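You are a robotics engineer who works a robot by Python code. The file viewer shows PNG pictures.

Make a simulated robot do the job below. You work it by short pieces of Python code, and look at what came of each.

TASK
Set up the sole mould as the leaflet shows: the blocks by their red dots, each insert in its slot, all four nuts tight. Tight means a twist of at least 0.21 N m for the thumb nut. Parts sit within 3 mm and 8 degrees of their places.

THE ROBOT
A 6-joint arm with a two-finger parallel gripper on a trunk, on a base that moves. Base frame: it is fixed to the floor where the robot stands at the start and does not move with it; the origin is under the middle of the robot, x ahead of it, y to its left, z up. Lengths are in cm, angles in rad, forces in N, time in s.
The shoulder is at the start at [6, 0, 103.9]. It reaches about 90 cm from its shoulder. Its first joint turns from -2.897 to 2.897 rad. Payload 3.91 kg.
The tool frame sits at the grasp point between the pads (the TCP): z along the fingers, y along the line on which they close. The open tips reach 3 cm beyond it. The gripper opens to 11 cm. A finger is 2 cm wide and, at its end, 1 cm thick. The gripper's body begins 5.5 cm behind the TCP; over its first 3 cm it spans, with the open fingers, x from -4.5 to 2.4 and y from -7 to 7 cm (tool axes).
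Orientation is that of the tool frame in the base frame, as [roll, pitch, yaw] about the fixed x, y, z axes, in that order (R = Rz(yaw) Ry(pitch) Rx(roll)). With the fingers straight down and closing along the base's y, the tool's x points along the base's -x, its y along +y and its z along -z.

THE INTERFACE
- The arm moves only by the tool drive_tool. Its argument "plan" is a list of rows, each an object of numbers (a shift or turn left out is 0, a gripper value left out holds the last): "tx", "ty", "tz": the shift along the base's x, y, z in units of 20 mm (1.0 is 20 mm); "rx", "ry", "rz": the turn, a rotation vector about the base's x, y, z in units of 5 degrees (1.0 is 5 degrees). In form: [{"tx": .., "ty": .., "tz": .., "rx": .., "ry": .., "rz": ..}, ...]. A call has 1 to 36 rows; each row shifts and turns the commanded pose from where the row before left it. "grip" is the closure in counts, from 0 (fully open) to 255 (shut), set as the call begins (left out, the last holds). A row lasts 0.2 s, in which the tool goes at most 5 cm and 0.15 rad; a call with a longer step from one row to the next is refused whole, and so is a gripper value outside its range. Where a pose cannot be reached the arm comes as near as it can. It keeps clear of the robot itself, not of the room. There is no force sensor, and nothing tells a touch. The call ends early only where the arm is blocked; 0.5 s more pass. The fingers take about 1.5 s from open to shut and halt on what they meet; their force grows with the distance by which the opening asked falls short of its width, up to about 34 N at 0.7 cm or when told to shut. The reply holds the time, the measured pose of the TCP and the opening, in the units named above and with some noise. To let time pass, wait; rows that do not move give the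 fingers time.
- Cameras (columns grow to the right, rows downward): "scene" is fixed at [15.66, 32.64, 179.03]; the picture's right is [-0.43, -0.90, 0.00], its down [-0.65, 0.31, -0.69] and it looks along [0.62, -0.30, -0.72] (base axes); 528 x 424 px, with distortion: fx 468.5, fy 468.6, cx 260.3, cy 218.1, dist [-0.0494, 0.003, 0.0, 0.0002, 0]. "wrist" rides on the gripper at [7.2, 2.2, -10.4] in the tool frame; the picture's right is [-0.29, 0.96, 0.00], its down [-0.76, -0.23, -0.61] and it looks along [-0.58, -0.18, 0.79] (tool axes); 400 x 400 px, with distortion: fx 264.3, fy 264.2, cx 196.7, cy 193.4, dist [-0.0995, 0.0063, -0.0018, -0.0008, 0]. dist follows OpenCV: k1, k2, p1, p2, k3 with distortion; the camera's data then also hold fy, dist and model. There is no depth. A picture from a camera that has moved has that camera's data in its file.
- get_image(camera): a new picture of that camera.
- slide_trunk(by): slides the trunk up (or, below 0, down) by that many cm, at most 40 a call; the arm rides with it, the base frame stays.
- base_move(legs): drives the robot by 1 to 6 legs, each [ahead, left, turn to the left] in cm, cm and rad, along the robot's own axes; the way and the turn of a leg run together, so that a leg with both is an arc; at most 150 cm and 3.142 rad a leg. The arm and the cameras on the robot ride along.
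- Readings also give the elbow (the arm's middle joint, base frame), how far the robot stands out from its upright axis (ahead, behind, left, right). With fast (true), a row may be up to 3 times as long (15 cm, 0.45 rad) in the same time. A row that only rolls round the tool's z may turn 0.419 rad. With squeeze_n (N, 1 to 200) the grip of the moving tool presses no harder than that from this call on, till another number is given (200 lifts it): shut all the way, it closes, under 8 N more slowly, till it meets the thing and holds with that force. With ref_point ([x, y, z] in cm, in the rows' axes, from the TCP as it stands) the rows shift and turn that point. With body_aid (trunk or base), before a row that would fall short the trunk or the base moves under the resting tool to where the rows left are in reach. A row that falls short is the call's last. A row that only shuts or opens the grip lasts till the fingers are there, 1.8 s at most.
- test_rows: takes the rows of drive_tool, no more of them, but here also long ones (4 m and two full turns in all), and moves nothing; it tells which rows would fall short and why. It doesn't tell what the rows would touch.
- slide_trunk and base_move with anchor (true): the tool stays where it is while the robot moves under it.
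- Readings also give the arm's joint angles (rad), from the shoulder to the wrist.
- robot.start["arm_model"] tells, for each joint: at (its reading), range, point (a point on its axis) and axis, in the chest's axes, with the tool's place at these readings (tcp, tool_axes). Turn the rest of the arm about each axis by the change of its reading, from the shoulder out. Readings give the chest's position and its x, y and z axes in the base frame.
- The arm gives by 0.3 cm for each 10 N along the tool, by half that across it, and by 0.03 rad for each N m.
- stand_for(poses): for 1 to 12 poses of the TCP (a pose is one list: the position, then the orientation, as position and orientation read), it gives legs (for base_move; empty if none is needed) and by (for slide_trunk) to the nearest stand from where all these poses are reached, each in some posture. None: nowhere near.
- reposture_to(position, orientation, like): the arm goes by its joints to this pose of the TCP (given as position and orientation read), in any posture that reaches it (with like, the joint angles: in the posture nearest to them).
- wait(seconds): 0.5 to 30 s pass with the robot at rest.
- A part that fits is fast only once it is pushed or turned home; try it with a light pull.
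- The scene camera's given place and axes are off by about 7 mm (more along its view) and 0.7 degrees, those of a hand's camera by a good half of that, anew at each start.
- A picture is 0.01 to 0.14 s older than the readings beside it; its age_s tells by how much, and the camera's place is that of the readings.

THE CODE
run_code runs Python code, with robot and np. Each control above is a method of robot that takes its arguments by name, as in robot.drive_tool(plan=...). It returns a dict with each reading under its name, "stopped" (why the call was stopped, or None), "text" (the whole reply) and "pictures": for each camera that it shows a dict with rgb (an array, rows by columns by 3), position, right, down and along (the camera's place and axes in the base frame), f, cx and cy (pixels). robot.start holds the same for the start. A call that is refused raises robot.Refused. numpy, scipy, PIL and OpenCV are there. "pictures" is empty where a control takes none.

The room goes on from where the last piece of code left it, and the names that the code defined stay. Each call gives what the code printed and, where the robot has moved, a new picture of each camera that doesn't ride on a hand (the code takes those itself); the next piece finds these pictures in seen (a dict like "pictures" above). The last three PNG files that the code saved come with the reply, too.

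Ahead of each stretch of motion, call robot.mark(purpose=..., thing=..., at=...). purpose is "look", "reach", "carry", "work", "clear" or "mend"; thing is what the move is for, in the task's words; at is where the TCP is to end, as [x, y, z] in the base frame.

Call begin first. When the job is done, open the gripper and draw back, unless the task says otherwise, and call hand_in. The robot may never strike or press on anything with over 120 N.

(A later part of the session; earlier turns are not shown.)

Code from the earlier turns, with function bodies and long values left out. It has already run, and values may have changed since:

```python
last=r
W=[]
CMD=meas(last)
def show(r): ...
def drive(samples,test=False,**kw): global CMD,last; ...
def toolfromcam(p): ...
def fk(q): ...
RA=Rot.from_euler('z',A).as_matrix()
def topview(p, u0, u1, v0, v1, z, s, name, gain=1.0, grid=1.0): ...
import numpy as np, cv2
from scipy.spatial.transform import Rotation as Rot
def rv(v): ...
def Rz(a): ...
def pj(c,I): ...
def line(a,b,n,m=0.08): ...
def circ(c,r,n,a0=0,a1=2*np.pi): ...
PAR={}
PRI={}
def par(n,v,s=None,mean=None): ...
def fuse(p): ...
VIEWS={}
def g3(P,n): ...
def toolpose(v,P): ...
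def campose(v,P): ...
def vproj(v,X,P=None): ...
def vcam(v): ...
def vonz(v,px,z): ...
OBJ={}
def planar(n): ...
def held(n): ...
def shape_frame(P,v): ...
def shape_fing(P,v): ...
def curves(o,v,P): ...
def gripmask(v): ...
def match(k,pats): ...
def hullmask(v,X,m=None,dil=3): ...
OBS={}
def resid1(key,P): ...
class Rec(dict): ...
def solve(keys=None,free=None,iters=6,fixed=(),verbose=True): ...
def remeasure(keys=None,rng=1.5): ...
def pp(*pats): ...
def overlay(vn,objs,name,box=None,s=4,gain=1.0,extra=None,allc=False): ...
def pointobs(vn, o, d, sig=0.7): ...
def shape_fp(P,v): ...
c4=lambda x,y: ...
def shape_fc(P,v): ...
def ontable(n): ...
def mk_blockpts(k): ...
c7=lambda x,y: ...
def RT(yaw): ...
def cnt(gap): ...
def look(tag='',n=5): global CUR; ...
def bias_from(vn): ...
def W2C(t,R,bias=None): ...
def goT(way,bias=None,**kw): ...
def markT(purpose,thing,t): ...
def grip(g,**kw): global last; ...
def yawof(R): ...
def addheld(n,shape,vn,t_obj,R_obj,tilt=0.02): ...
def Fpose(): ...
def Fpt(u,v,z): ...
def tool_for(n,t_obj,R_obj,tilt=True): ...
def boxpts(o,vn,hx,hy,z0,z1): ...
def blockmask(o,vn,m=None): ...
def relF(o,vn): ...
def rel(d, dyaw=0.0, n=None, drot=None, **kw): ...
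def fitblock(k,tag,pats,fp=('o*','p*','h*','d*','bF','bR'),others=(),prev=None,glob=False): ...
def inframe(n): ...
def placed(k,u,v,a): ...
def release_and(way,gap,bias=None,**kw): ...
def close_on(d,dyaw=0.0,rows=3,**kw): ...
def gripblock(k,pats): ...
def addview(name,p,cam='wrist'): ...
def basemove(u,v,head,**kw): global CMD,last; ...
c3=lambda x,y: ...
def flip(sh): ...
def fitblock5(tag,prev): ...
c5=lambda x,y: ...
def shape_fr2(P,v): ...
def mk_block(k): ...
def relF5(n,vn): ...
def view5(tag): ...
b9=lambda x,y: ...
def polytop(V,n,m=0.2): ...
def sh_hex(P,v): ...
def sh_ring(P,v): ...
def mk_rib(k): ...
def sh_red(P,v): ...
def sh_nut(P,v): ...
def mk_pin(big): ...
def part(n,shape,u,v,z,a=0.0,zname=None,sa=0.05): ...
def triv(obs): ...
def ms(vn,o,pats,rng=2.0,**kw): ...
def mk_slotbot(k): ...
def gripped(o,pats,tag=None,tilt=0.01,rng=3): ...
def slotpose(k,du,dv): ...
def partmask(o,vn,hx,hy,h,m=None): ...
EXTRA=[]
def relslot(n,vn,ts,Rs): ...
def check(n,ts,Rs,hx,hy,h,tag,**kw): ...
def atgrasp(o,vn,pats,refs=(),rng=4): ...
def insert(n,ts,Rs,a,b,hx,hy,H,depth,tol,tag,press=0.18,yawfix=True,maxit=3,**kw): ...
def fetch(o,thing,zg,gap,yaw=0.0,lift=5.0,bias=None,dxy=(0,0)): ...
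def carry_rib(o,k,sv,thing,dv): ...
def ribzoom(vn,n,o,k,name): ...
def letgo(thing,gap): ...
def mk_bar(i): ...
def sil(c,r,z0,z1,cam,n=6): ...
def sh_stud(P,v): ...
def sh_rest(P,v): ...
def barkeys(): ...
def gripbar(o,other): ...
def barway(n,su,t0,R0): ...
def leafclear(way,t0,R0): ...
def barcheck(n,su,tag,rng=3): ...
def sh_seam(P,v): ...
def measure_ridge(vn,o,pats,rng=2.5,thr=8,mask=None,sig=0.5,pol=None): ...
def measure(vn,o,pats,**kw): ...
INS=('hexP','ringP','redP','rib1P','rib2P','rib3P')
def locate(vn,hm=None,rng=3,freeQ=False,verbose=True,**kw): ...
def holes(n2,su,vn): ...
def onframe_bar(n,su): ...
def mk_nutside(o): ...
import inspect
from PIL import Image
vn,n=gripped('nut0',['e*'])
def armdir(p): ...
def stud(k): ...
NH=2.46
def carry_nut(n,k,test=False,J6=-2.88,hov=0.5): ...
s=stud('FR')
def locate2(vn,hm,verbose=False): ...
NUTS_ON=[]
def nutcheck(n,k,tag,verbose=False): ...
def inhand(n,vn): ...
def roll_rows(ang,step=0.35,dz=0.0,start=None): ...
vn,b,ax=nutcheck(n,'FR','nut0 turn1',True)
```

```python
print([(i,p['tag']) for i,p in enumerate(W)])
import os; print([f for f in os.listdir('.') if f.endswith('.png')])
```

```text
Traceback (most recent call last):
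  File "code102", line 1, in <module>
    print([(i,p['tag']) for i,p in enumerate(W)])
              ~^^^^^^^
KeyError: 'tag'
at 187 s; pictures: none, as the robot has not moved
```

```python
print([(i,p.get('tag')) for i,p in enumerate(W)])
import os; print([f for f in os.listdir('.') if f.endswith('.png')])
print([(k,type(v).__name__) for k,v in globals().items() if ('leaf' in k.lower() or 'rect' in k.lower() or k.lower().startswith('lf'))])
ims=[W[i]['rgb'] for i in range(min(8,len(W)))]
Image.fromarray(np.clip(np.vstack([np.hstack(ims[:4]),np.hstack(ims[4:8])]),0,255).astype(np.uint8)).save('a.png')
```

```text
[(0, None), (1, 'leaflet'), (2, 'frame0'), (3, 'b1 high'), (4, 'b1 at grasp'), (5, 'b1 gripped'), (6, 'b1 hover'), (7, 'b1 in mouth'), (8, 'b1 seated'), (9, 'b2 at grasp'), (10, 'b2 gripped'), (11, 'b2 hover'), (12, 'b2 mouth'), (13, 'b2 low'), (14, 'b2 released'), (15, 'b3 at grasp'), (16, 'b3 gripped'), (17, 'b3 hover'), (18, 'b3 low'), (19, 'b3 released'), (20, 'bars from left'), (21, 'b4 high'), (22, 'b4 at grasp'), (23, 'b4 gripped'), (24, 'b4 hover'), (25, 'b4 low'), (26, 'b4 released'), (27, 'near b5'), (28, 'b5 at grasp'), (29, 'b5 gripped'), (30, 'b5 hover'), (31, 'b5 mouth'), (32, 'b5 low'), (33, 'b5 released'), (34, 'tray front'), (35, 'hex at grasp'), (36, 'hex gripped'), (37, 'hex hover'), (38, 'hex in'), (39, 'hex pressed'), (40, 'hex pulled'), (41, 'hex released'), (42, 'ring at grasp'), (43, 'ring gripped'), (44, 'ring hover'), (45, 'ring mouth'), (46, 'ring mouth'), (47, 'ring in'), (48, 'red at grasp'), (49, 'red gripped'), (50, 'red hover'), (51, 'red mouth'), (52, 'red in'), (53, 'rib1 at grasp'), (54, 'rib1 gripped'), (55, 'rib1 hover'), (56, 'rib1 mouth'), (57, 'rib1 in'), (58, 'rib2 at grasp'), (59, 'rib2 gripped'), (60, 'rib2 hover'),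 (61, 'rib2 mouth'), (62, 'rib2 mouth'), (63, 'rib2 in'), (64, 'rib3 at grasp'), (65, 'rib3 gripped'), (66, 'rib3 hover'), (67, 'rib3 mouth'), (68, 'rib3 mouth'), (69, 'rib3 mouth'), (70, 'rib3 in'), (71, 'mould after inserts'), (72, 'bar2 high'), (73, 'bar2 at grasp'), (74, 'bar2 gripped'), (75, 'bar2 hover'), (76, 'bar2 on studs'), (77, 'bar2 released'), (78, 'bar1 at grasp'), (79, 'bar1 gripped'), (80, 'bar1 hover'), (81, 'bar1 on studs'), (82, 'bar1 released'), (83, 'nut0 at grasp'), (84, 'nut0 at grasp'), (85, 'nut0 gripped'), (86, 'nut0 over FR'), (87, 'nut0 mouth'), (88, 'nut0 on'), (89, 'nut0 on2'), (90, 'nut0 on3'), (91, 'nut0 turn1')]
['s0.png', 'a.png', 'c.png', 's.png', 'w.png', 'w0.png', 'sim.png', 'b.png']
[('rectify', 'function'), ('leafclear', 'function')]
at 187 s; pictures: a.png
```

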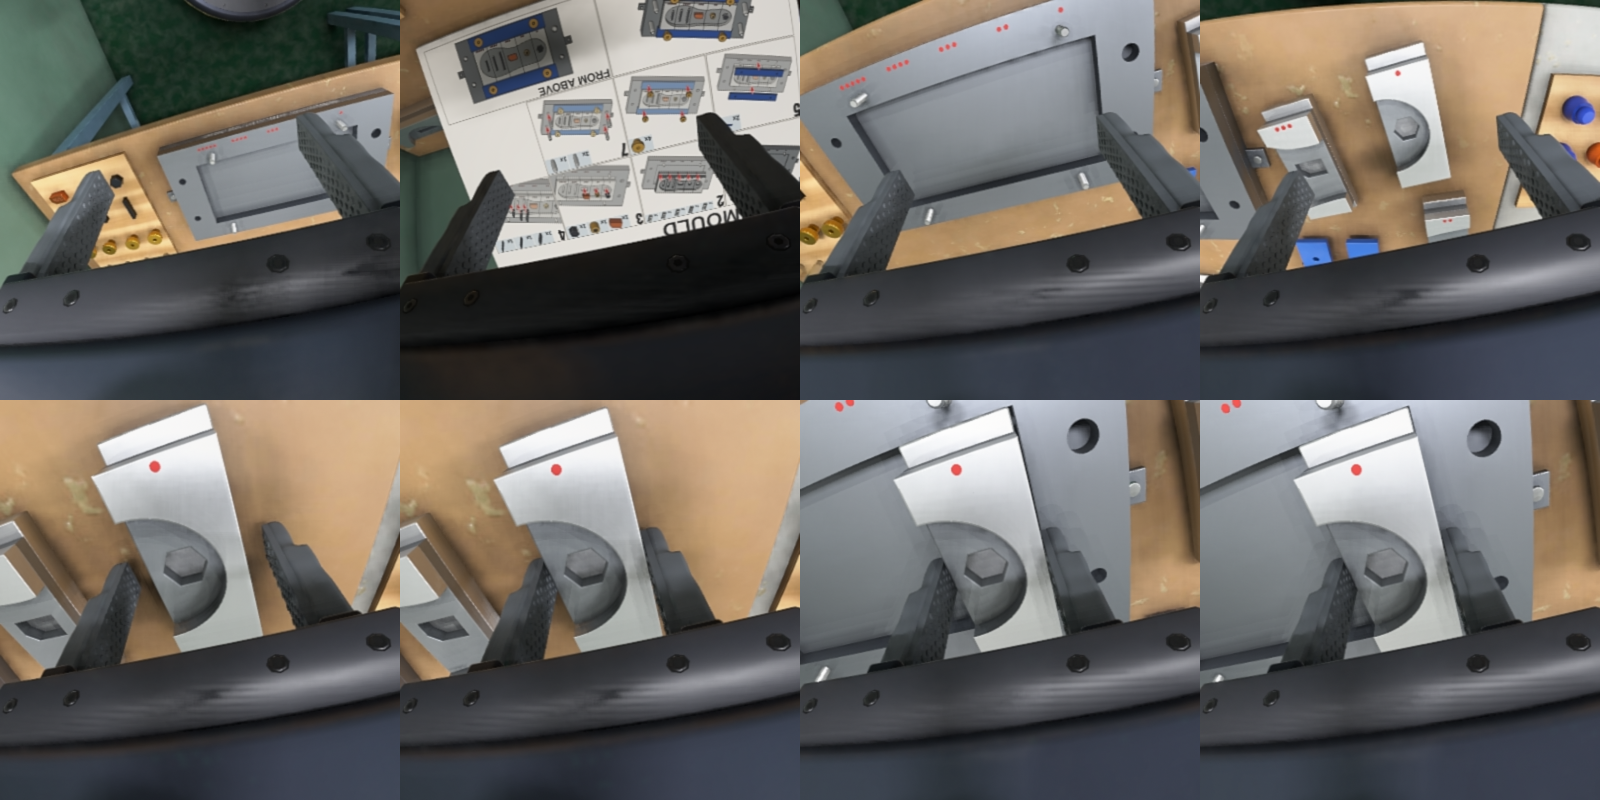

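```python
im=Image.fromarray(np.clip(W[1]['rgb']*1.3,0,255).astype(np.uint8)).crop((120,50,330,180)).rotate(180).resize((210*7,130*7),Image.LANCZOS); im.save('a.png')
overlay('w85',[],'b.png',box=(120,20,280,200),s=6,gain=1.6)
```

```text
at 187 s; pictures: a.png, b.png
```

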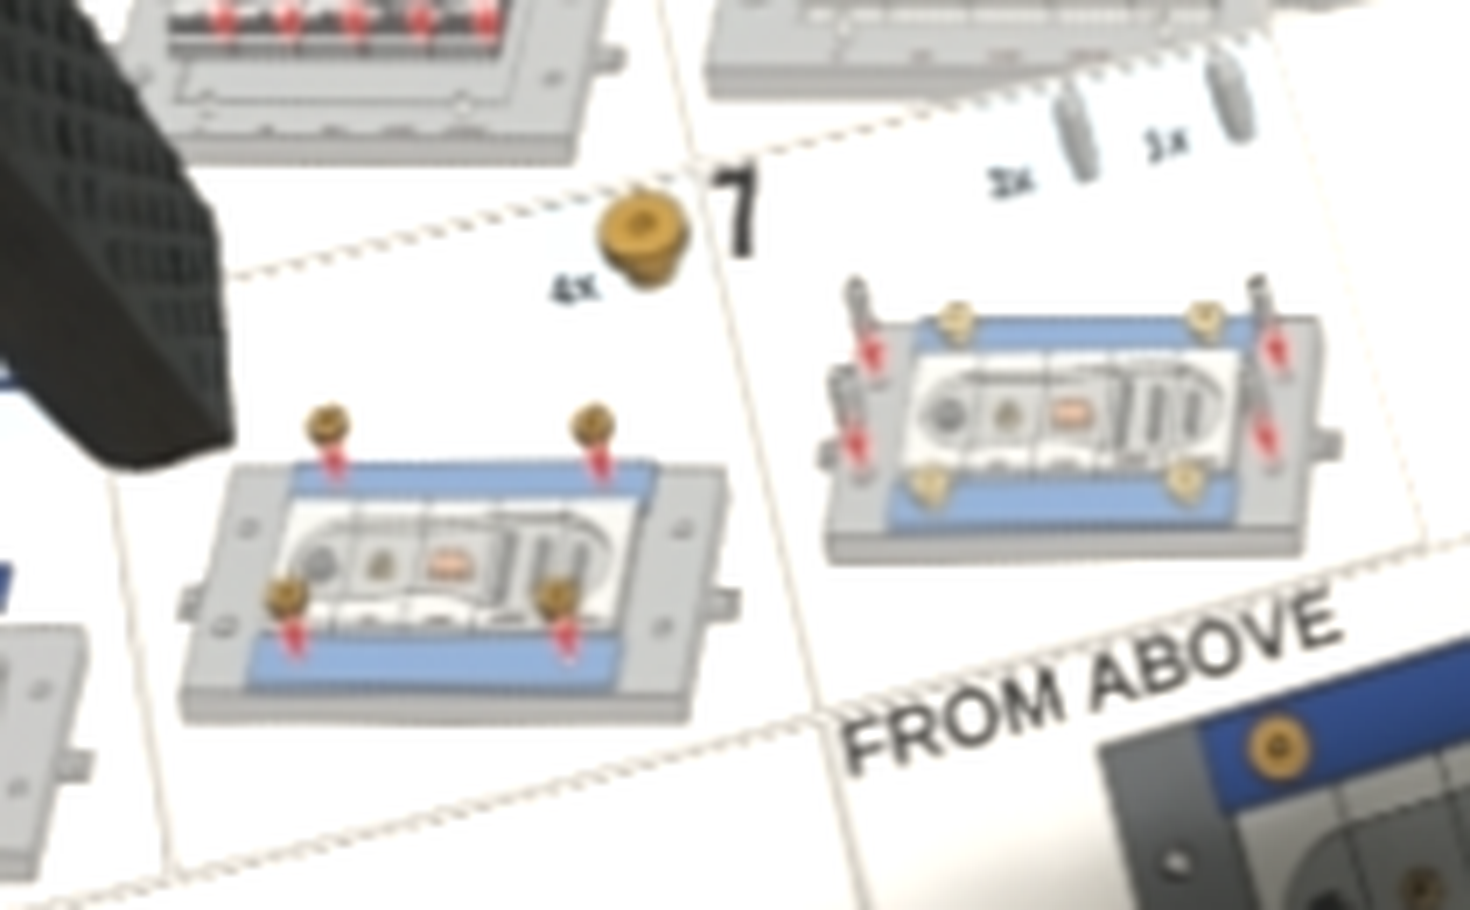

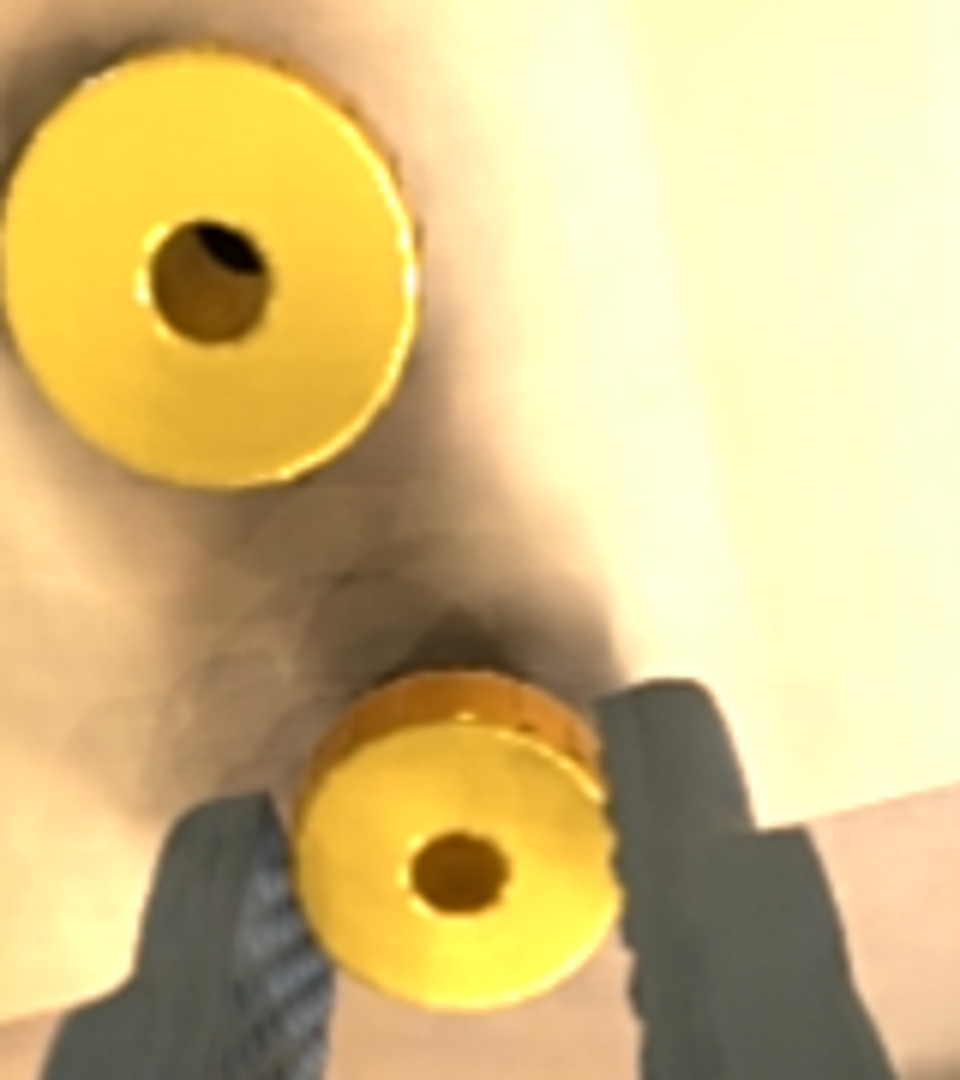

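```python
drive(roll_rows(3.62,0.38))
vn,b,ax=nutcheck(n,'FR','nut0 turn2',True); print(inhand(n,vn))
overlay(vn,['F2','ST',n,'Q5'],'a.png',s=3,allc=True)
```

```text
t 189.8 uvz [ 79.74 -54.24  90.87] err [-0.12 -0.11  0.23] rot err [-0.0009  0.0115  0.0024] gap 2.89 q [0.222, 0.613, 0.0, 1.66, -0.01, 0.873, 2.855] stopped None
w92/F2 n48 med0.09  w92/Q2 n6 med0.03  w92/Q3 n12 med0.15  w92/Q4 n2 med0.07  w92/hexP n16 med0.37  w92/ringP n38 med0.50  w92/redP n11 med0.43  w92/rib2P n2 med0.06  w92/rib3P n15 med0.29  w92/SE n22 med0.15
w92 nut bottom - stud top [ 0.034 -0.052 -1.186] axis [0.0058 0.0087] vis-cmd [-0.015 -0.186  0.364] yaw err 0.0038 J6 2.855 gap 2.89
[-1.000e-03  9.000e-03  2.208e+00]
at 190 s; pictures: scene, a.png
```

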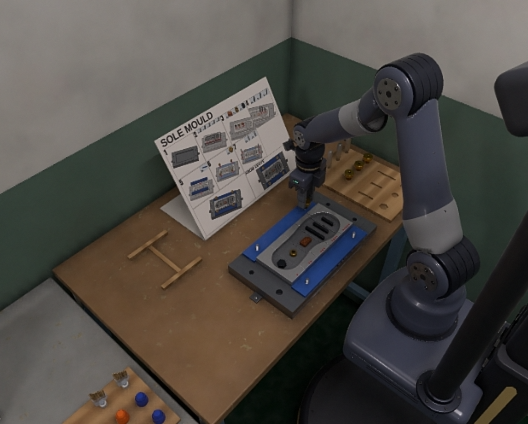

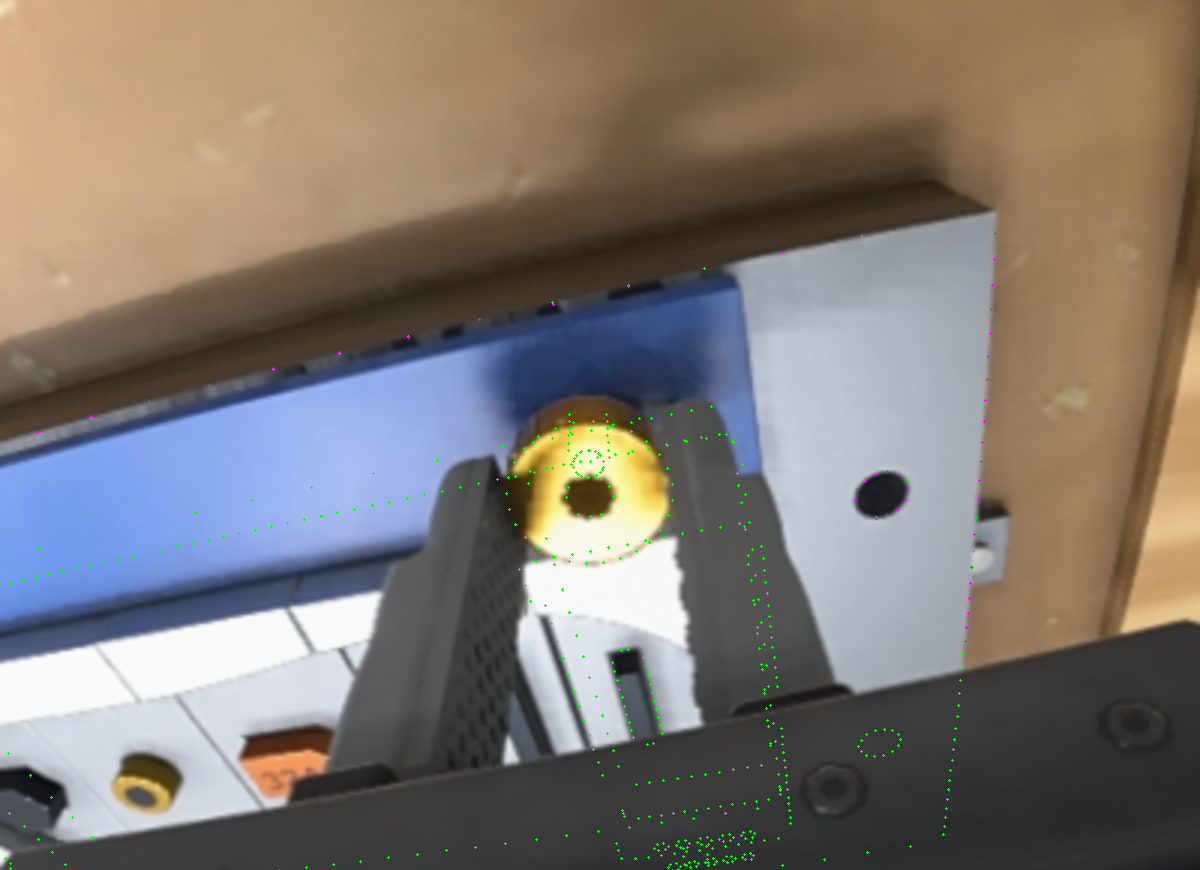

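```python
def windback(ang,dz=0.0,gap=3.8,step=0.41):
    p,R=CMD; s0=(p+np.array([0,0,dz]),R)
    return drive([s0]*(2 if dz else 1)+roll_rows(-ang,step,start=s0),grip=cnt(gap))
def stroke(ang,dz=0.0,step=0.38,**kw):
    return drive([CMD]+roll_rows(ang,step,dz),grip=255,**kw)
def freenut(name,k,vn,z0):
    s=stud(k)
    if name not in OBJ: part(name,sh_nut,s[0],s[1],z0)
    PAR[name+'_u'],PAR[name+'_v'],PAR[name+'_z']=s[0],s[1],z0
    PRI[name+'_u']=(s[0],0.03); PRI[name+'_v']=(s[1],0.03); PRI[name+'_z']=(z0,0.3)
    hm=partmask(name,vn,1.5,1.5,1.0)
    for o in NUTS_ON:
        if o!=name: hm=partmask(o,vn,1.5,1.5,2.4,hm)
    keys=locate(vn,hm,verbose=False)
    measure(vn,name,['e*'],rng=3); solve([(vn,name)],free=[name+'*'],verbose=False); remeasure([(vn,name)],1.2); solve([(vn,name)],free=[name+'*'])
    t,R=toolpose(VIEWS[vn],PAR); to=OBJ[name][1](PAR,None)[0]
    print(vn,'nut bottom - stud top',(to-s-[0,0,NH]).round(3),'tool-nut',(t-to).round(3),'vis-cmd',bias_from(vn)[0].round(3)); return t-to
windback(5.72,dz=0.2)
vn=look('nut0 wound back'); d=freenut('nFR','FR',vn,s[2]+NH-1.19)
overlay(vn,['nFR'],'a.png',box=(120,80,280,220),s=6)
```

```text
t 193.6 uvz [ 79.69 -54.17  91.04] err [-0.17 -0.03  0.2 ] rot err [0.0095 0.0028 0.0056] gap 3.81 q [0.225, 0.607, 0.0, 1.667, 0.002, 0.867, -2.876] stopped None
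w93/nFR n40 med0.23
w93 nut bottom - stud top [-5.20e-02 -1.00e-03 -1.32e+00] tool-nut [0.039 0.076 2.381] vis-cmd [-0.051 -0.119  0.185]
at 194 s; pictures: scene, a.png
```

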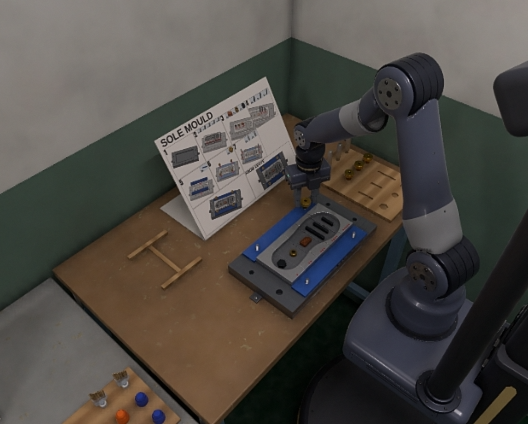

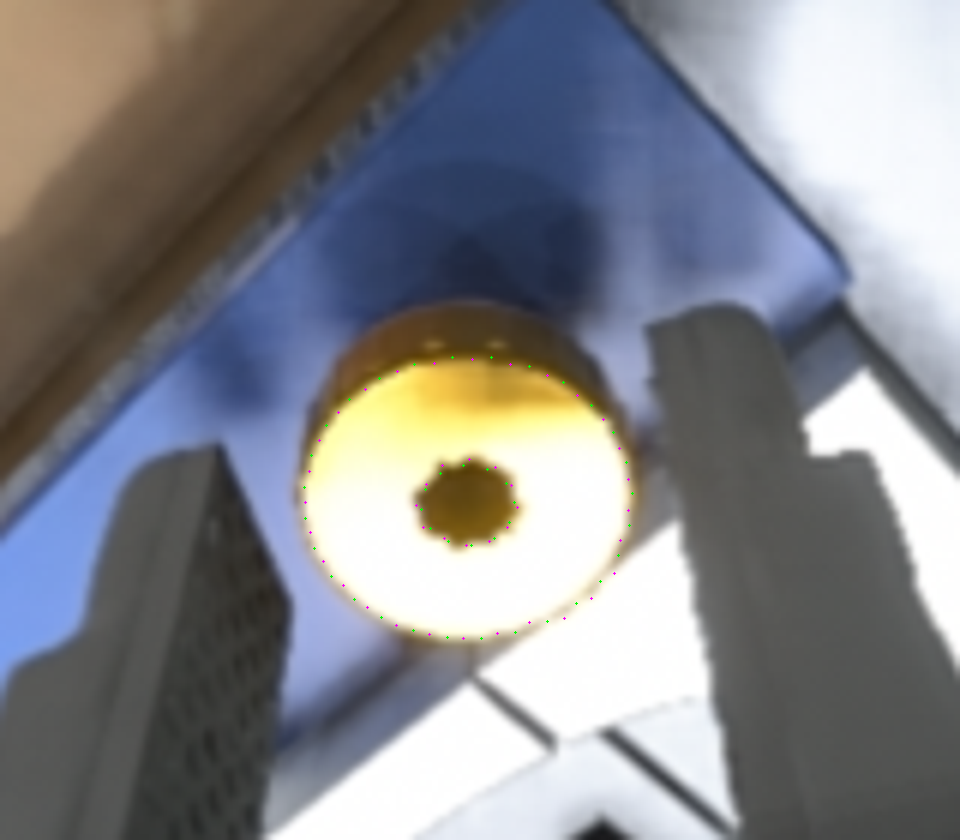

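```python
try: stroke(5.72,dz=-0.2)
except robot.Refused as e:
    print('refused',e)
def heldcheck(name,k,tag):
    vn=look(tag); d=freenut(name,k,vn,PAR[name+'_z']-0.15); bb=bias_from(vn)
    print('   yaw lag',round(Rot.from_matrix(bb[1]).as_rotvec()[2],4),'J6',last['joint angles'][6],'gap',last['finger_gap']); return vn,d
vn,d=heldcheck('nFR','FR','nut0 stroke2')
overlay(vn,['nFR'],'a.png',box=(120,80,280,220),s=6)
```

```text
t 197.8 uvz [ 79.8  -54.26  90.75] err [-0.06 -0.12  0.11] rot err [ 0.0041  0.0109 -0.0006] gap 2.72 q [0.223, 0.614, 0.0, 1.66, -0.007, 0.873, 2.857] stopped None
w94/nFR n25 med0.35
w94 nut bottom - stud top [ 0.013 -0.017 -1.285] tool-nut [0.082 0.021 2.211] vis-cmd [ 0.057 -0.189  0.251]
   yaw lag 0.0009 J6 2.857 gap 2.72
at 198 s; pictures: scene, a.png
```

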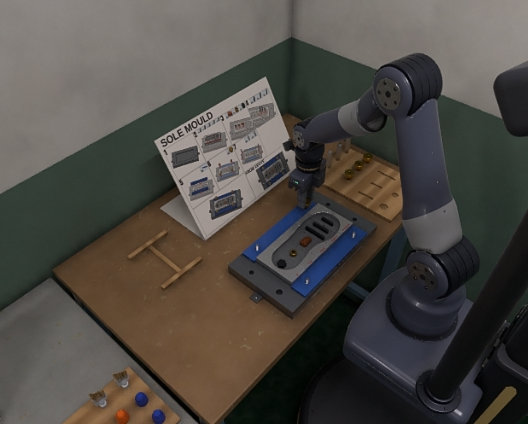

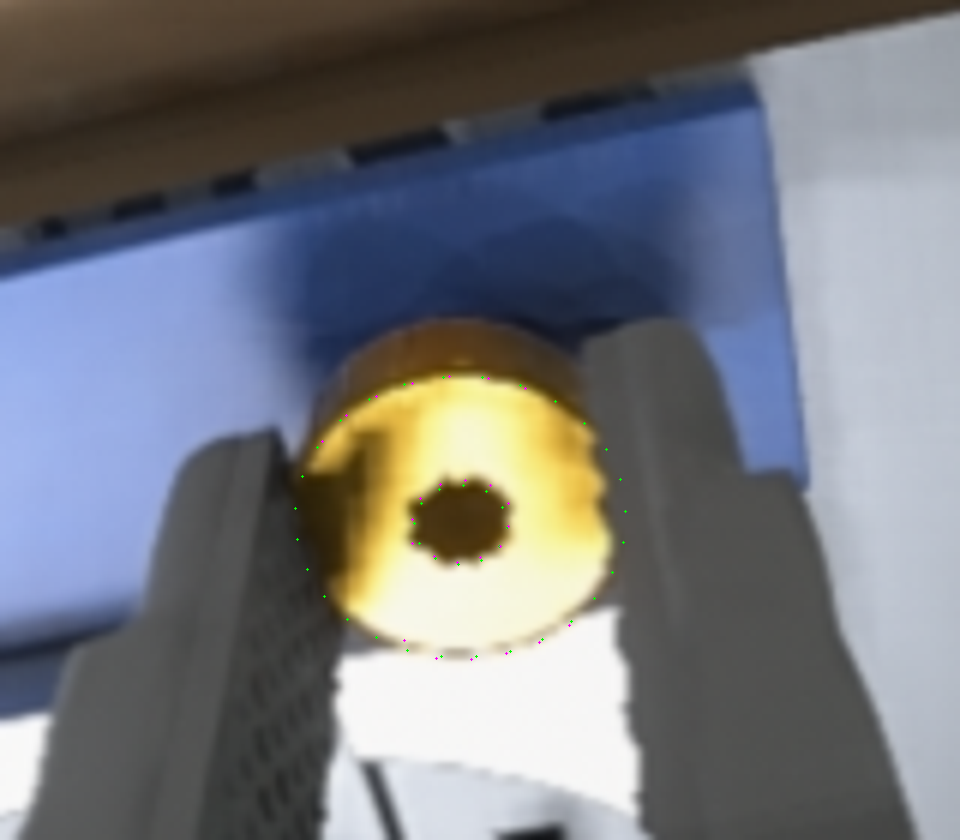

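```python
def toolz(vn): return toolpose(VIEWS[vn],PAR)[0][2]
windback(5.72); vn=look('nut0 back'); d=freenut('nFR','FR',vn,PAR['nFR_z']); z0=toolz(vn)
stroke(5.72,dz=-0.12); vn,d=heldcheck('nFR','FR','nut0 stroke3'); print('tool sank',z0-toolz(vn))
overlay(vn,['nFR'],'a.png',box=(120,80,280,220),s=6)
```

```text
t 201.8 uvz [ 79.65 -53.97  90.91] err [-0.21  0.17  0.27] rot err [0.0058 0.0071 0.0056] gap 3.81 q [0.223, 0.613, 0.0, 1.663, 0.0, 0.866, -2.875] stopped None
w95/nFR n39 med0.22
w95 nut bottom - stud top [-0.034 -0.013 -1.409] tool-nut [0.087 0.148 2.274] vis-cmd [ 0.015 -0.058  0.19 ]
t 206.0 uvz [ 79.61 -54.14  90.87] err [-0.25  0.    0.35] rot err [0.0016 0.0177 0.0014] gap 2.7 q [0.223, 0.618, 0.0, 1.662, -0.012, 0.873, 2.861] stopped None
w96/nFR n26 med0.47
w96 nut bottom - stud top [-0.006 -0.01  -1.425] tool-nut [-0.094  0.008  2.227] vis-cmd [-0.138 -0.195  0.247]
   yaw lag 0.0015 J6 2.861 gap 2.7
tool sank 0.0632739368696491
at 206 s; pictures: scene, a.png
```

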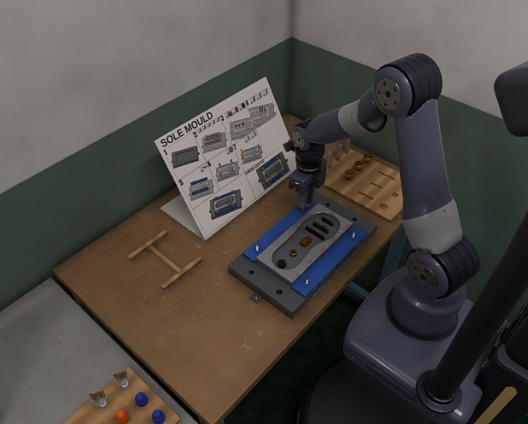

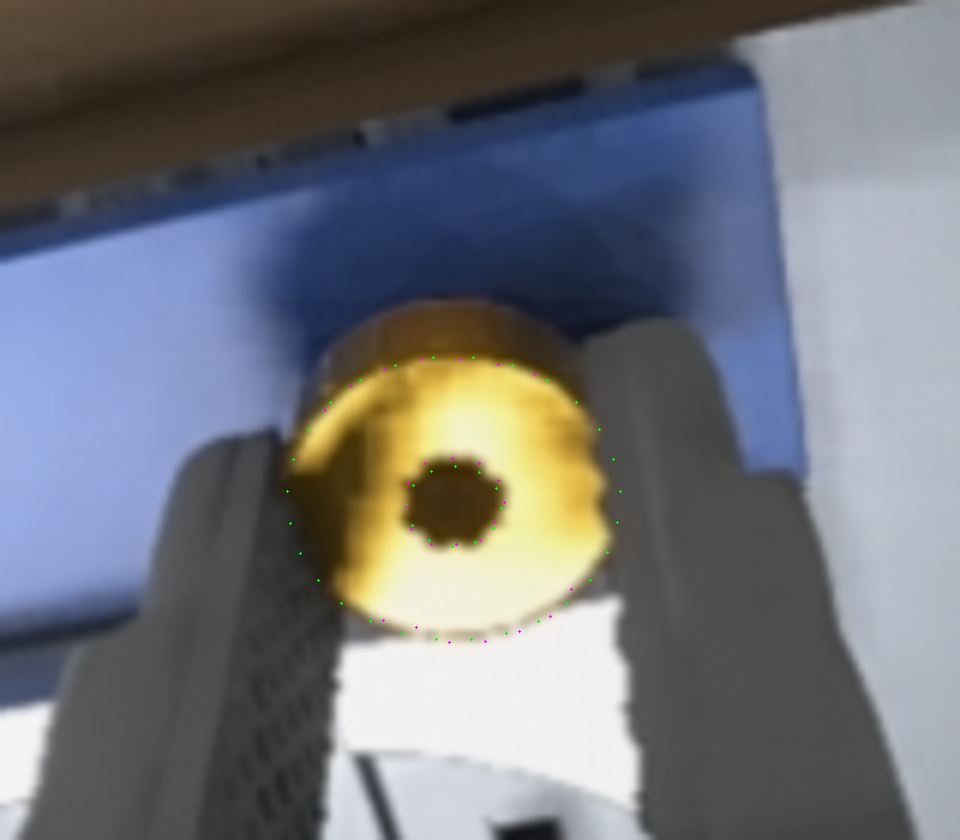

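```python
windback(5.72); vn=look('nut0 back'); d=freenut('nFR','FR',vn,PAR['nFR_z']); z0=toolz(vn)
stroke(5.72,dz=-0.10); vn,d=heldcheck('nFR','FR','nut0 stroke4'); print('tool sank',z0-toolz(vn))
overlay(vn,['nFR'],'a.png',box=(120,80,280,220),s=6)
```

```text
t 209.9 uvz [ 79.77 -54.13  90.63] err [-0.09  0.01  0.11] rot err [0.0059 0.007  0.0006] gap 3.81 q [0.222, 0.616, 0.0, 1.667, -0.003, 0.86, -2.866] stopped None
w97/nFR n38 med0.24
w97 nut bottom - stud top [-0.042  0.005 -1.572] tool-nut [0.076 0.145 2.277] vis-cmd [-0.003 -0.044  0.15 ]
t 214.1 uvz [ 79.69 -54.24  90.45] err [-0.17 -0.11  0.03] rot err [0.0029 0.0148 0.0004] gap 2.71 q [0.223, 0.621, 0.0, 1.663, -0.009, 0.866, 2.855] stopped None
w98/nFR n25 med0.35
w98 nut bottom - stud top [-0.025  0.002 -1.632] tool-nut [-0.06  -0.014  2.223] vis-cmd [-0.123 -0.205  0.136]
   yaw lag 0.0042 J6 2.855 gap 2.71
tool sank 0.11374757034050731
at 214 s; pictures: scene, a.png
```

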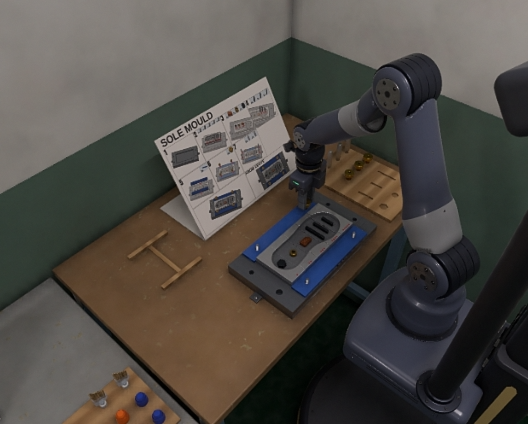

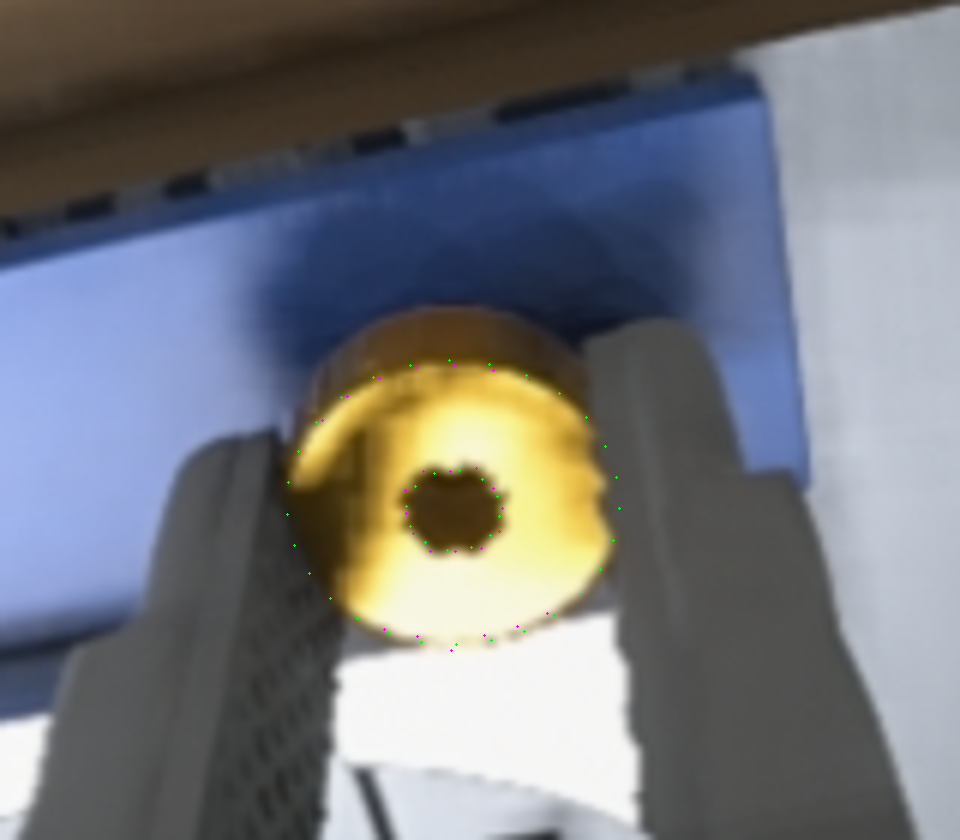

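```python
windback(5.72); vn=look('nut0 back'); d=freenut('nFR','FR',vn,PAR['nFR_z']); z0=toolz(vn)
def heldcheck(name,k,tag):
    vn=look(tag); d=freenut(name,k,vn,PAR[name+'_z']); bb=bias_from(vn); lag=Rot.from_matrix(bb[1]).as_rotvec()[2]
    rd=Rot.from_matrix(VIEWS[vn]['tool'][1]@(RA.T@CMD[1]).T).as_rotvec()[2]
    print('   yaw lag',round(lag,4),'by readings',round(rd,4),'J6',last['joint angles'][6],'gap',last['finger_gap']); return vn,d,lag
stroke(1.4,dz=-0.03,step=0.3); vn,d,lag=heldcheck('nFR','FR','nut0 stroke5'); print('tool sank',z0-toolz(vn))
overlay(vn,['nFR'],'a.png',box=(120,80,280,220),s=6)
```

```text
t 218.0 uvz [ 79.73 -53.96  90.61] err [-0.13  0.18  0.19] rot err [0.0077 0.0038 0.0076] gap 3.85 q [0.223, 0.618, 0.0, 1.669, 0.0, 0.857, -2.875] stopped None
w99/nFR n38 med0.16
w99 nut bottom - stud top [-0.038 -0.003 -1.658] tool-nut [0.083 0.153 2.276] vis-cmd [ 0.008 -0.044  0.163]
t 220.0 uvz [ 79.73 -54.04  90.42] err [-0.13  0.09  0.03] rot err [ 0.0045 -0.0009 -0.0004] gap 2.74 q [0.223, 0.616, 0.0, 1.672, -0.002, 0.845, -1.466] stopped None
w100/nFR n25 med0.18
w100 nut bottom - stud top [ 0.008 -0.065 -1.591] tool-nut [0.04  0.123 2.149] vis-cmd [ 0.01  -0.136  0.133]
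   yaw lag -0.0037 by readings -0.0004 J6 -1.466 gap 2.74
tool sank 0.06025262415091959
at 220 s; pictures: scene, a.png
```

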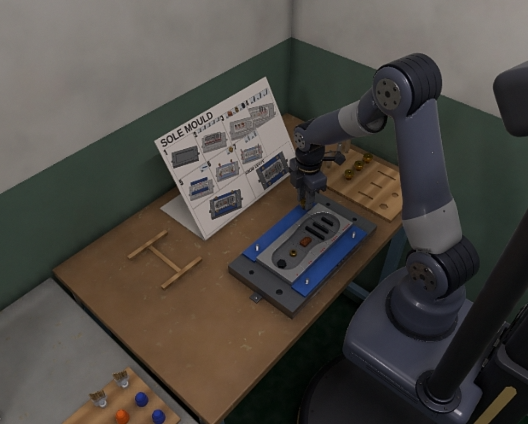

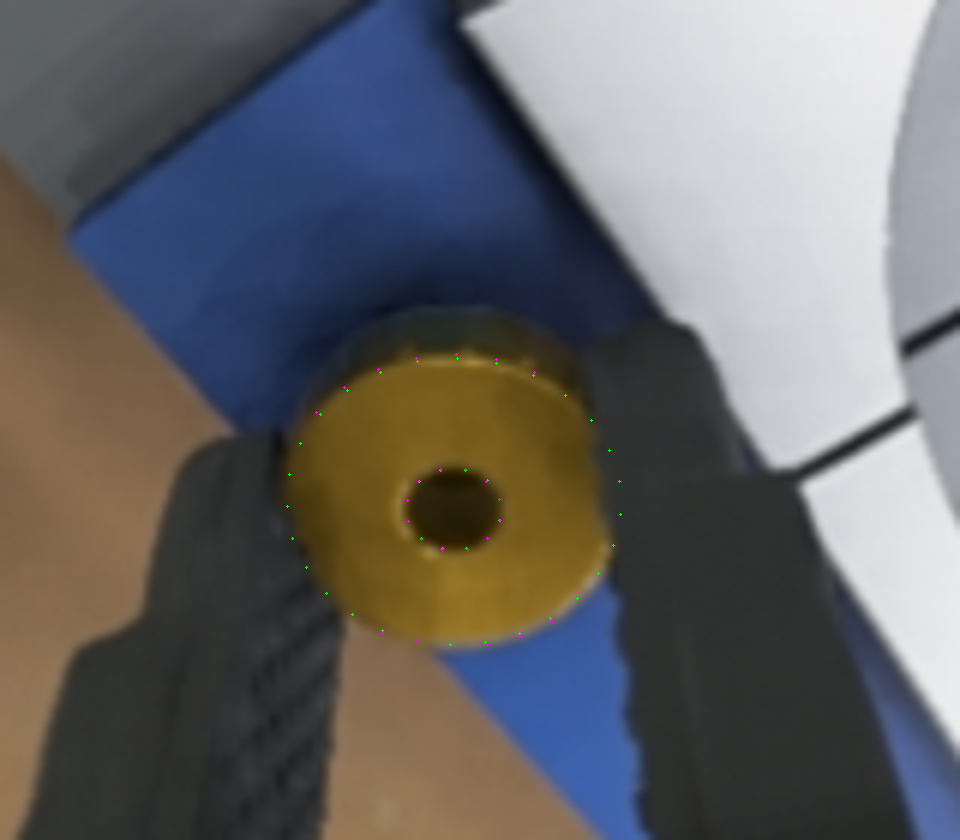

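```python
drive(roll_rows(1.5,0.3,-0.02)); vn,d,lag=heldcheck('nFR','FR','nut0 stroke5b'); print('tool sank',z0-toolz(vn))
overlay(vn,['nFR'],'a.png',box=(120,80,280,220),s=6)
```

```text
t 221.5 uvz [ 80.05 -54.33  90.42] err [ 0.19 -0.2   0.05] rot err [-0.0051 -0.001   0.0035] gap 2.74 q [0.222, 0.62, 0.0, 1.669, -0.014, 0.846, 0.038] stopped None
Traceback (most recent call last):
  File "code106", line 14, in freenut
    keys=locate(vn,hm,verbose=False)
  File "code82", line 29, in locate
    keys=_locate(vn,hm,rng,False,verbose=False,**kw)
  File "code53", line 17, in locate
    solve(keys,free=[vn+'_*'],verbose=False); remeasure(keys,1.2); solve(keys,free=fr,verbose=verbose)
    ~~~~~^^^^^^^^^^^^^^^^^^^^^^^^^^^^^^^^^^^
  File "code14", line 161, in solve
    if np.abs(dx).max()<2e-4: break
       ~~~~~~~~~~~~~~^^
ValueError: zero-size array to reduction operation maximum which has no identity
at 221 s; pictures: scene
```

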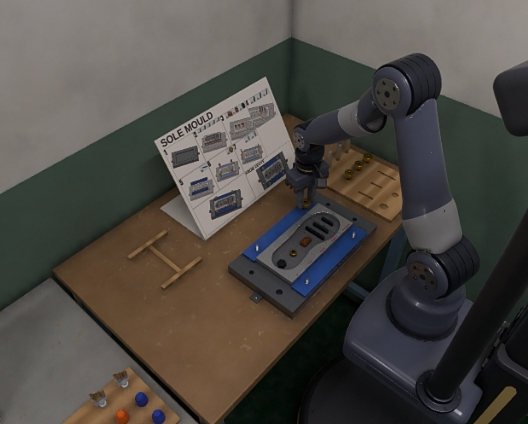

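```python
vn=CUR
def locate(vn,hm=None,rng=3,verbose=True,**kw):
    m=hm
    for o,hx,hy,h in EXTRA: m=partmask(o,vn,hx,hy,h,m)
    mb=m
    for k in range(1,6): mb=hullmask(VIEWS[vn],boxpts('Q%d'%k,vn,PAR['Bl'],PAR['BW'],1.6,PAR['Bh']),mb,2)
    keys=[]
    def add(o,pats,**k):
        if measure(vn,o,pats,**k): keys.append((vn,o))
        else: OBS.pop((vn,o),None)
    add('F2',['o*','h*'],rng=rng,mask=mb)
    mi=hm
    for o,hx,hy,h in EXTRA:
        if o in INS: mi=partmask(o,vn,hx,hy,h,mi)
    for k in range(1,6): add('Q%d'%k,['tN','tF','d*']+{1:['tL*'],5:['tR*']}.get(k,[]),rng=rng,mask=m,thr=6,sig=0.4)
    for o in INS: add(o,['e*'],rng=2,mask=hm,sig=0.6,thr=6)
    add('SE',['*'],rng=2.5,mask=m)
    if not keys: print('no features'); return keys
    solve(keys,free=[vn+'_*'],verbose=False); remeasure(keys,1.3); keys=[k for k in keys if OBS[k]['d']]; solve(keys,free=[vn+'_*'],verbose=verbose); return keys
d=freenut('nFR','FR',vn,PAR['nFR_z']); print(Rot.from_matrix(bias_from(vn)[1]).as_rotvec(), z0-toolz(vn))
overlay(vn,['nFR','F2','SE']+['Q%d'%k for k in range(1,6)]+list(INS),'a.png',s=3)
```

```text
w101/nFR n24 med0.22
w101 nut bottom - stud top [-0.004  0.02  -1.737] tool-nut [0.103 0.009 2.172] vis-cmd [ 0.062 -0.165  0.03 ]
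[-0.00378061 -0.00031505  0.00365751] 0.18262186097442168
at 221 s; pictures: a.png
```

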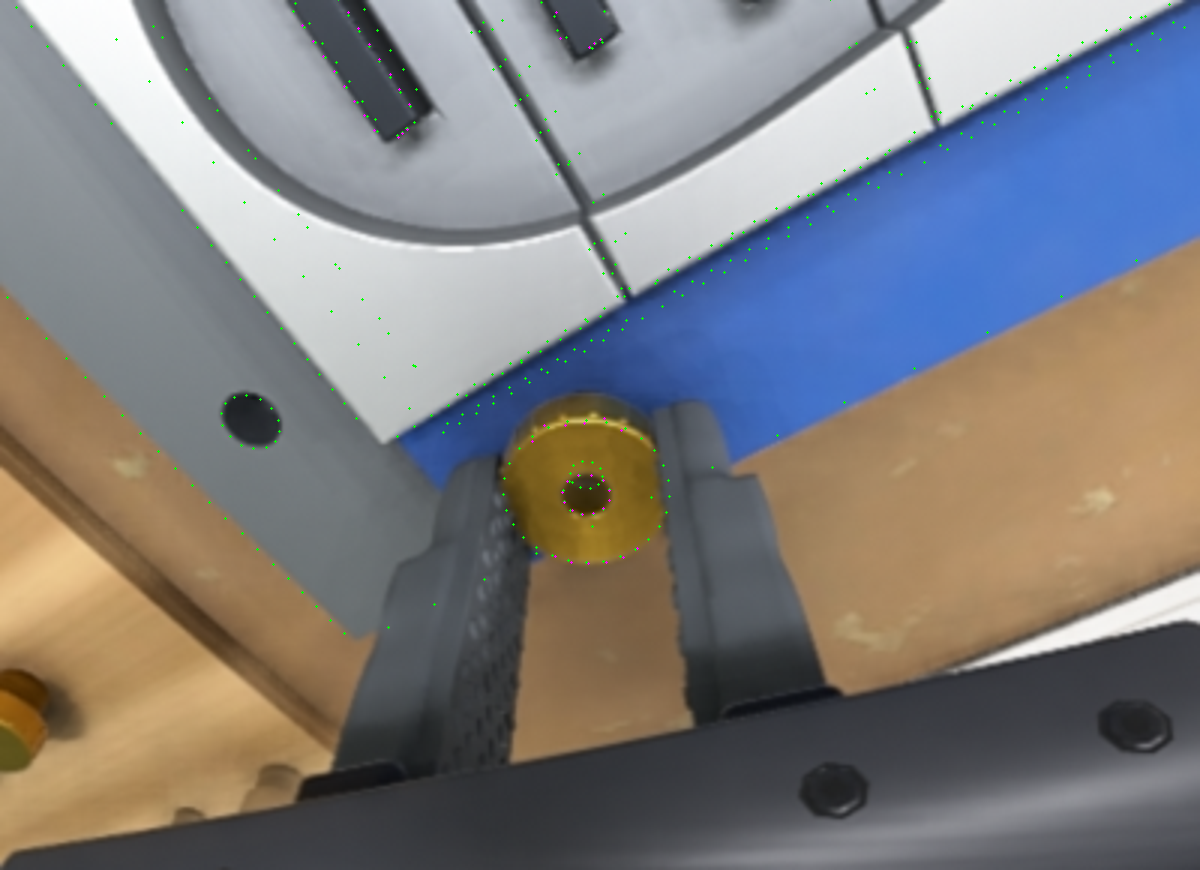

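```python
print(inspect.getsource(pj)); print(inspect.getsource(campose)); print(VIEWS[vn]['I'])
_RAY={}
def rays(v):
    key=v['cam']
    if key not in _RAY:
        H,Wd=v['rgb'].shape[:2]; gx,gy=np.meshgrid(np.arange(Wd),np.arange(H)); px=np.c_[gx.ravel(),gy.ravel()].astype(float)
        c0=pj(np.array([[0,0,1.]]),v['I'])[0]; f0=(pj(np.array([[1e-3,1e-3,1.]]),v['I'])[0]-c0)/1e-3
        x=(px-c0)/f0
        for _ in range(25): x+=(px-pj(np.c_[x,np.ones(len(x))],v['I']))/f0
        _RAY[key]=np.c_[x,np.ones(len(x))].reshape(H,Wd,3)
    return _RAY[key]
_hullmask=hullmask
def hullmask(v,X,m=None,dil=3):
    X=np.array(X,float)
    if len(X)!=8: return _hullmask(v,X,m,dil)
    o,Rc=campose(v,PAR); Bm=np.c_[X[4]-X[0],X[2]-X[0],X[1]-X[0]]; Bi=np.linalg.inv(Bm)
    d=rays(v)@(Bi@Rc.T).T; oo=Bi@(o-X[0]); d=np.where(np.abs(d)<1e-9,1e-9,d)
    a=(0-oo)/d; b=(1-oo)/d; t0=np.minimum(a,b).max(2); t1=np.maximum(a,b).min(2)
    mm=cv2.dilate(((t1>t0)&(t1>0)).astype(np.uint8),np.ones((2*dil+1,2*dil+1),np.uint8))
    return mm if m is None else (m|mm)
for w in ['w91','w93','w94','w95','w96','w97','w98','w99','w100','w101']:
    d=freenut('nFR','FR',w,s[2]+NH-1.5 if w>'w94' or len(w)>3 else s[2]+NH-1.2); print('     J6',VIEWS[w]['p']['q'][6],'lag',Rot.from_matrix(bias_from(w)[1]).as_rotvec().round(4),'tool z',toolz(w).round(3))
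overlay(vn,['nFR','F2','SE']+['Q%d'%k for k in range(1,6)]+list(INS),'a.png',s=3)
```

```text
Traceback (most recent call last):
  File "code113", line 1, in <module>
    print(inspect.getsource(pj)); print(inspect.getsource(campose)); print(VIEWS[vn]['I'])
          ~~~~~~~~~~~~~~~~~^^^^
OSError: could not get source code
at 221 s; pictures: none, as the robot has not moved
```

```python
print(VIEWS[vn]['I'])
_RAY={}
def rays(v):
    key=v['cam']
    if key not in _RAY:
        H,Wd=v['rgb'].shape[:2]; gx,gy=np.meshgrid(np.arange(Wd),np.arange(H)); px=np.c_[gx.ravel(),gy.ravel()].astype(float)
        c0=pj(np.array([[0,0,1.]]),v['I'])[0]; f0=(pj(np.array([[1e-3,1e-3,1.]]),v['I'])[0]-c0)/1e-3
        x=(px-c0)/f0
        for _ in range(25): x+=(px-pj(np.c_[x,np.ones(len(x))],v['I']))/f0
        _RAY[key]=np.c_[x,np.ones(len(x))].reshape(H,Wd,3)
    return _RAY[key]
_hullmask=hullmask
def hullmask(v,X,m=None,dil=3):
    X=np.array(X,float)
    if len(X)!=8: return _hullmask(v,X,m,dil)
    o,Rc=campose(v,PAR); Bm=np.c_[X[4]-X[0],X[2]-X[0],X[1]-X[0]]; Bi=np.linalg.inv(Bm)
    d=rays(v)@(Bi@Rc.T).T; oo=Bi@(o-X[0]); d=np.where(np.abs(d)<1e-9,1e-9,d)
    a=(0-oo)/d; b=(1-oo)/d; t0=np.minimum(a,b).max(2); t1=np.maximum(a,b).min(2)
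    mm=cv2.dilate(((t1>t0)&(t1>0)).astype(np.uint8),np.ones((2*dil+1,2*dil+1),np.uint8))
    return mm if m is None else (m|mm)
for w,zz in zip(['w90','w91','w92','w93','w94','w95','w96','w97','w98','w99','w100','w101'],[1.05,1.05,1.2,1.2,1.3,1.3,1.4,1.4,1.55,1.55,1.6,1.6]):
    d=freenut('nFR','FR',w,s[2]+NH-zz); print('     J6',VIEWS[w]['p']['q'][6],'lag',Rot.from_matrix(bias_from(w)[1]).as_rotvec().round(4),'tool z',toolz(w).round(3))
overlay(vn,['nFR','F2','SE']+['Q%d'%k for k in range(1,6)]+list(INS),'a.png',s=3)
```

```text
{'f': 264.3, 'fy': 264.2, 'cx': 196.7, 'cy': 193.4, 'dist': array([-0.0995,  0.0063, -0.0018, -0.0008,  0.    ])}
w90/nFR n26 med0.28
w90 nut bottom - stud top [-0.044 -0.028 -1.17 ] tool-nut [0.054 0.003 2.336] vis-cmd [-0.028 -0.218  0.491]
     J6 -2.868 lag [0.0032 0.0115 0.0033] tool z 91.127
w91/nFR n26 med0.20
w91 nut bottom - stud top [-0.045 -0.015 -1.133] tool-nut [-0.005  0.024  2.309] vis-cmd [-0.087 -0.184  0.501]
     J6 -0.766 lag [ 0.0032 -0.0034  0.0044] tool z 91.137
w92/nFR n23 med0.14
w92 nut bottom - stud top [ 0.011 -0.02  -1.158] tool-nut [0.014 0.026 2.197] vis-cmd [-0.013 -0.188  0.364]
     J6 2.855 lag [-0.0011  0.0091  0.0036] tool z 91.001
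w93/nFR n40 med0.23
w93 nut bottom - stud top [-0.052  0.002 -1.326] tool-nut [0.041 0.074 2.387] vis-cmd [-0.048 -0.118  0.186]
     J6 -2.876 lag [0.0091 0.004  0.0046] tool z 91.022
w94/nFR n26 med0.24
w94 nut bottom - stud top [ 0.019 -0.016 -1.261] tool-nut [0.076 0.019 2.187] vis-cmd [ 0.057 -0.191  0.251]
     J6 2.857 lag [0.0009 0.0088 0.0007] tool z 90.887
w95/nFR n40 med0.25
w95 nut bottom - stud top [-0.035 -0.013 -1.408] tool-nut [0.088 0.149 2.273] vis-cmd [ 0.015 -0.058  0.19 ]
     J6 -2.875 lag [0.0068 0.0067 0.006 ] tool z 90.826
w96/nFR n21 med0.12
w96 nut bottom - stud top [ 0.01  -0.008 -1.369] tool-nut [-0.107  0.006  2.172] vis-cmd [-0.135 -0.196  0.248]
     J6 2.861 lag [-0.0011  0.0147  0.0013] tool z 90.764
w97/nFR n40 med0.21
w97 nut bottom - stud top [-0.034 -0.005 -1.555] tool-nut [0.069 0.153 2.258] vis-cmd [-0.003 -0.046  0.148]
     J6 -2.866 lag [0.0053 0.0079 0.0014] tool z 90.664
w98/nFR n22 med0.17
w98 nut bottom - stud top [ 1.00e-03 -2.10e-02 -1.51e+00] tool-nut [-0.084  0.007  2.102] vis-cmd [-0.12  -0.207  0.137]
     J6 2.855 lag [0.0014 0.0125 0.0039] tool z 90.554
w99/nFR n40 med0.22
w99 nut bottom - stud top [-0.037 -0.008 -1.653] tool-nut [0.082 0.157 2.27 ] vis-cmd [ 0.008 -0.044  0.162]
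     J6 -2.875 lag [0.008  0.0049 0.007 ] tool z 90.578
w100/nFR n25 med0.22
w100 nut bottom - stud top [ 0.009 -0.068 -1.583] tool-nut [0.042 0.122 2.143] vis-cmd [ 0.014 -0.14   0.135]
     J6 -1.466 lag [ 0.0095  0.0017 -0.004 ] tool z 90.521
w101/nFR n24 med0.15
w101 nut bottom - stud top [-0.015  0.032 -1.596] tool-nut [1.190e-01 1.000e-03 2.159e+00] vis-cmd [ 0.066 -0.16   0.158]
     J6 0.038 lag [-0.003   0.0004  0.005 ] tool z 90.524
at 221 s; pictures: a.png
```

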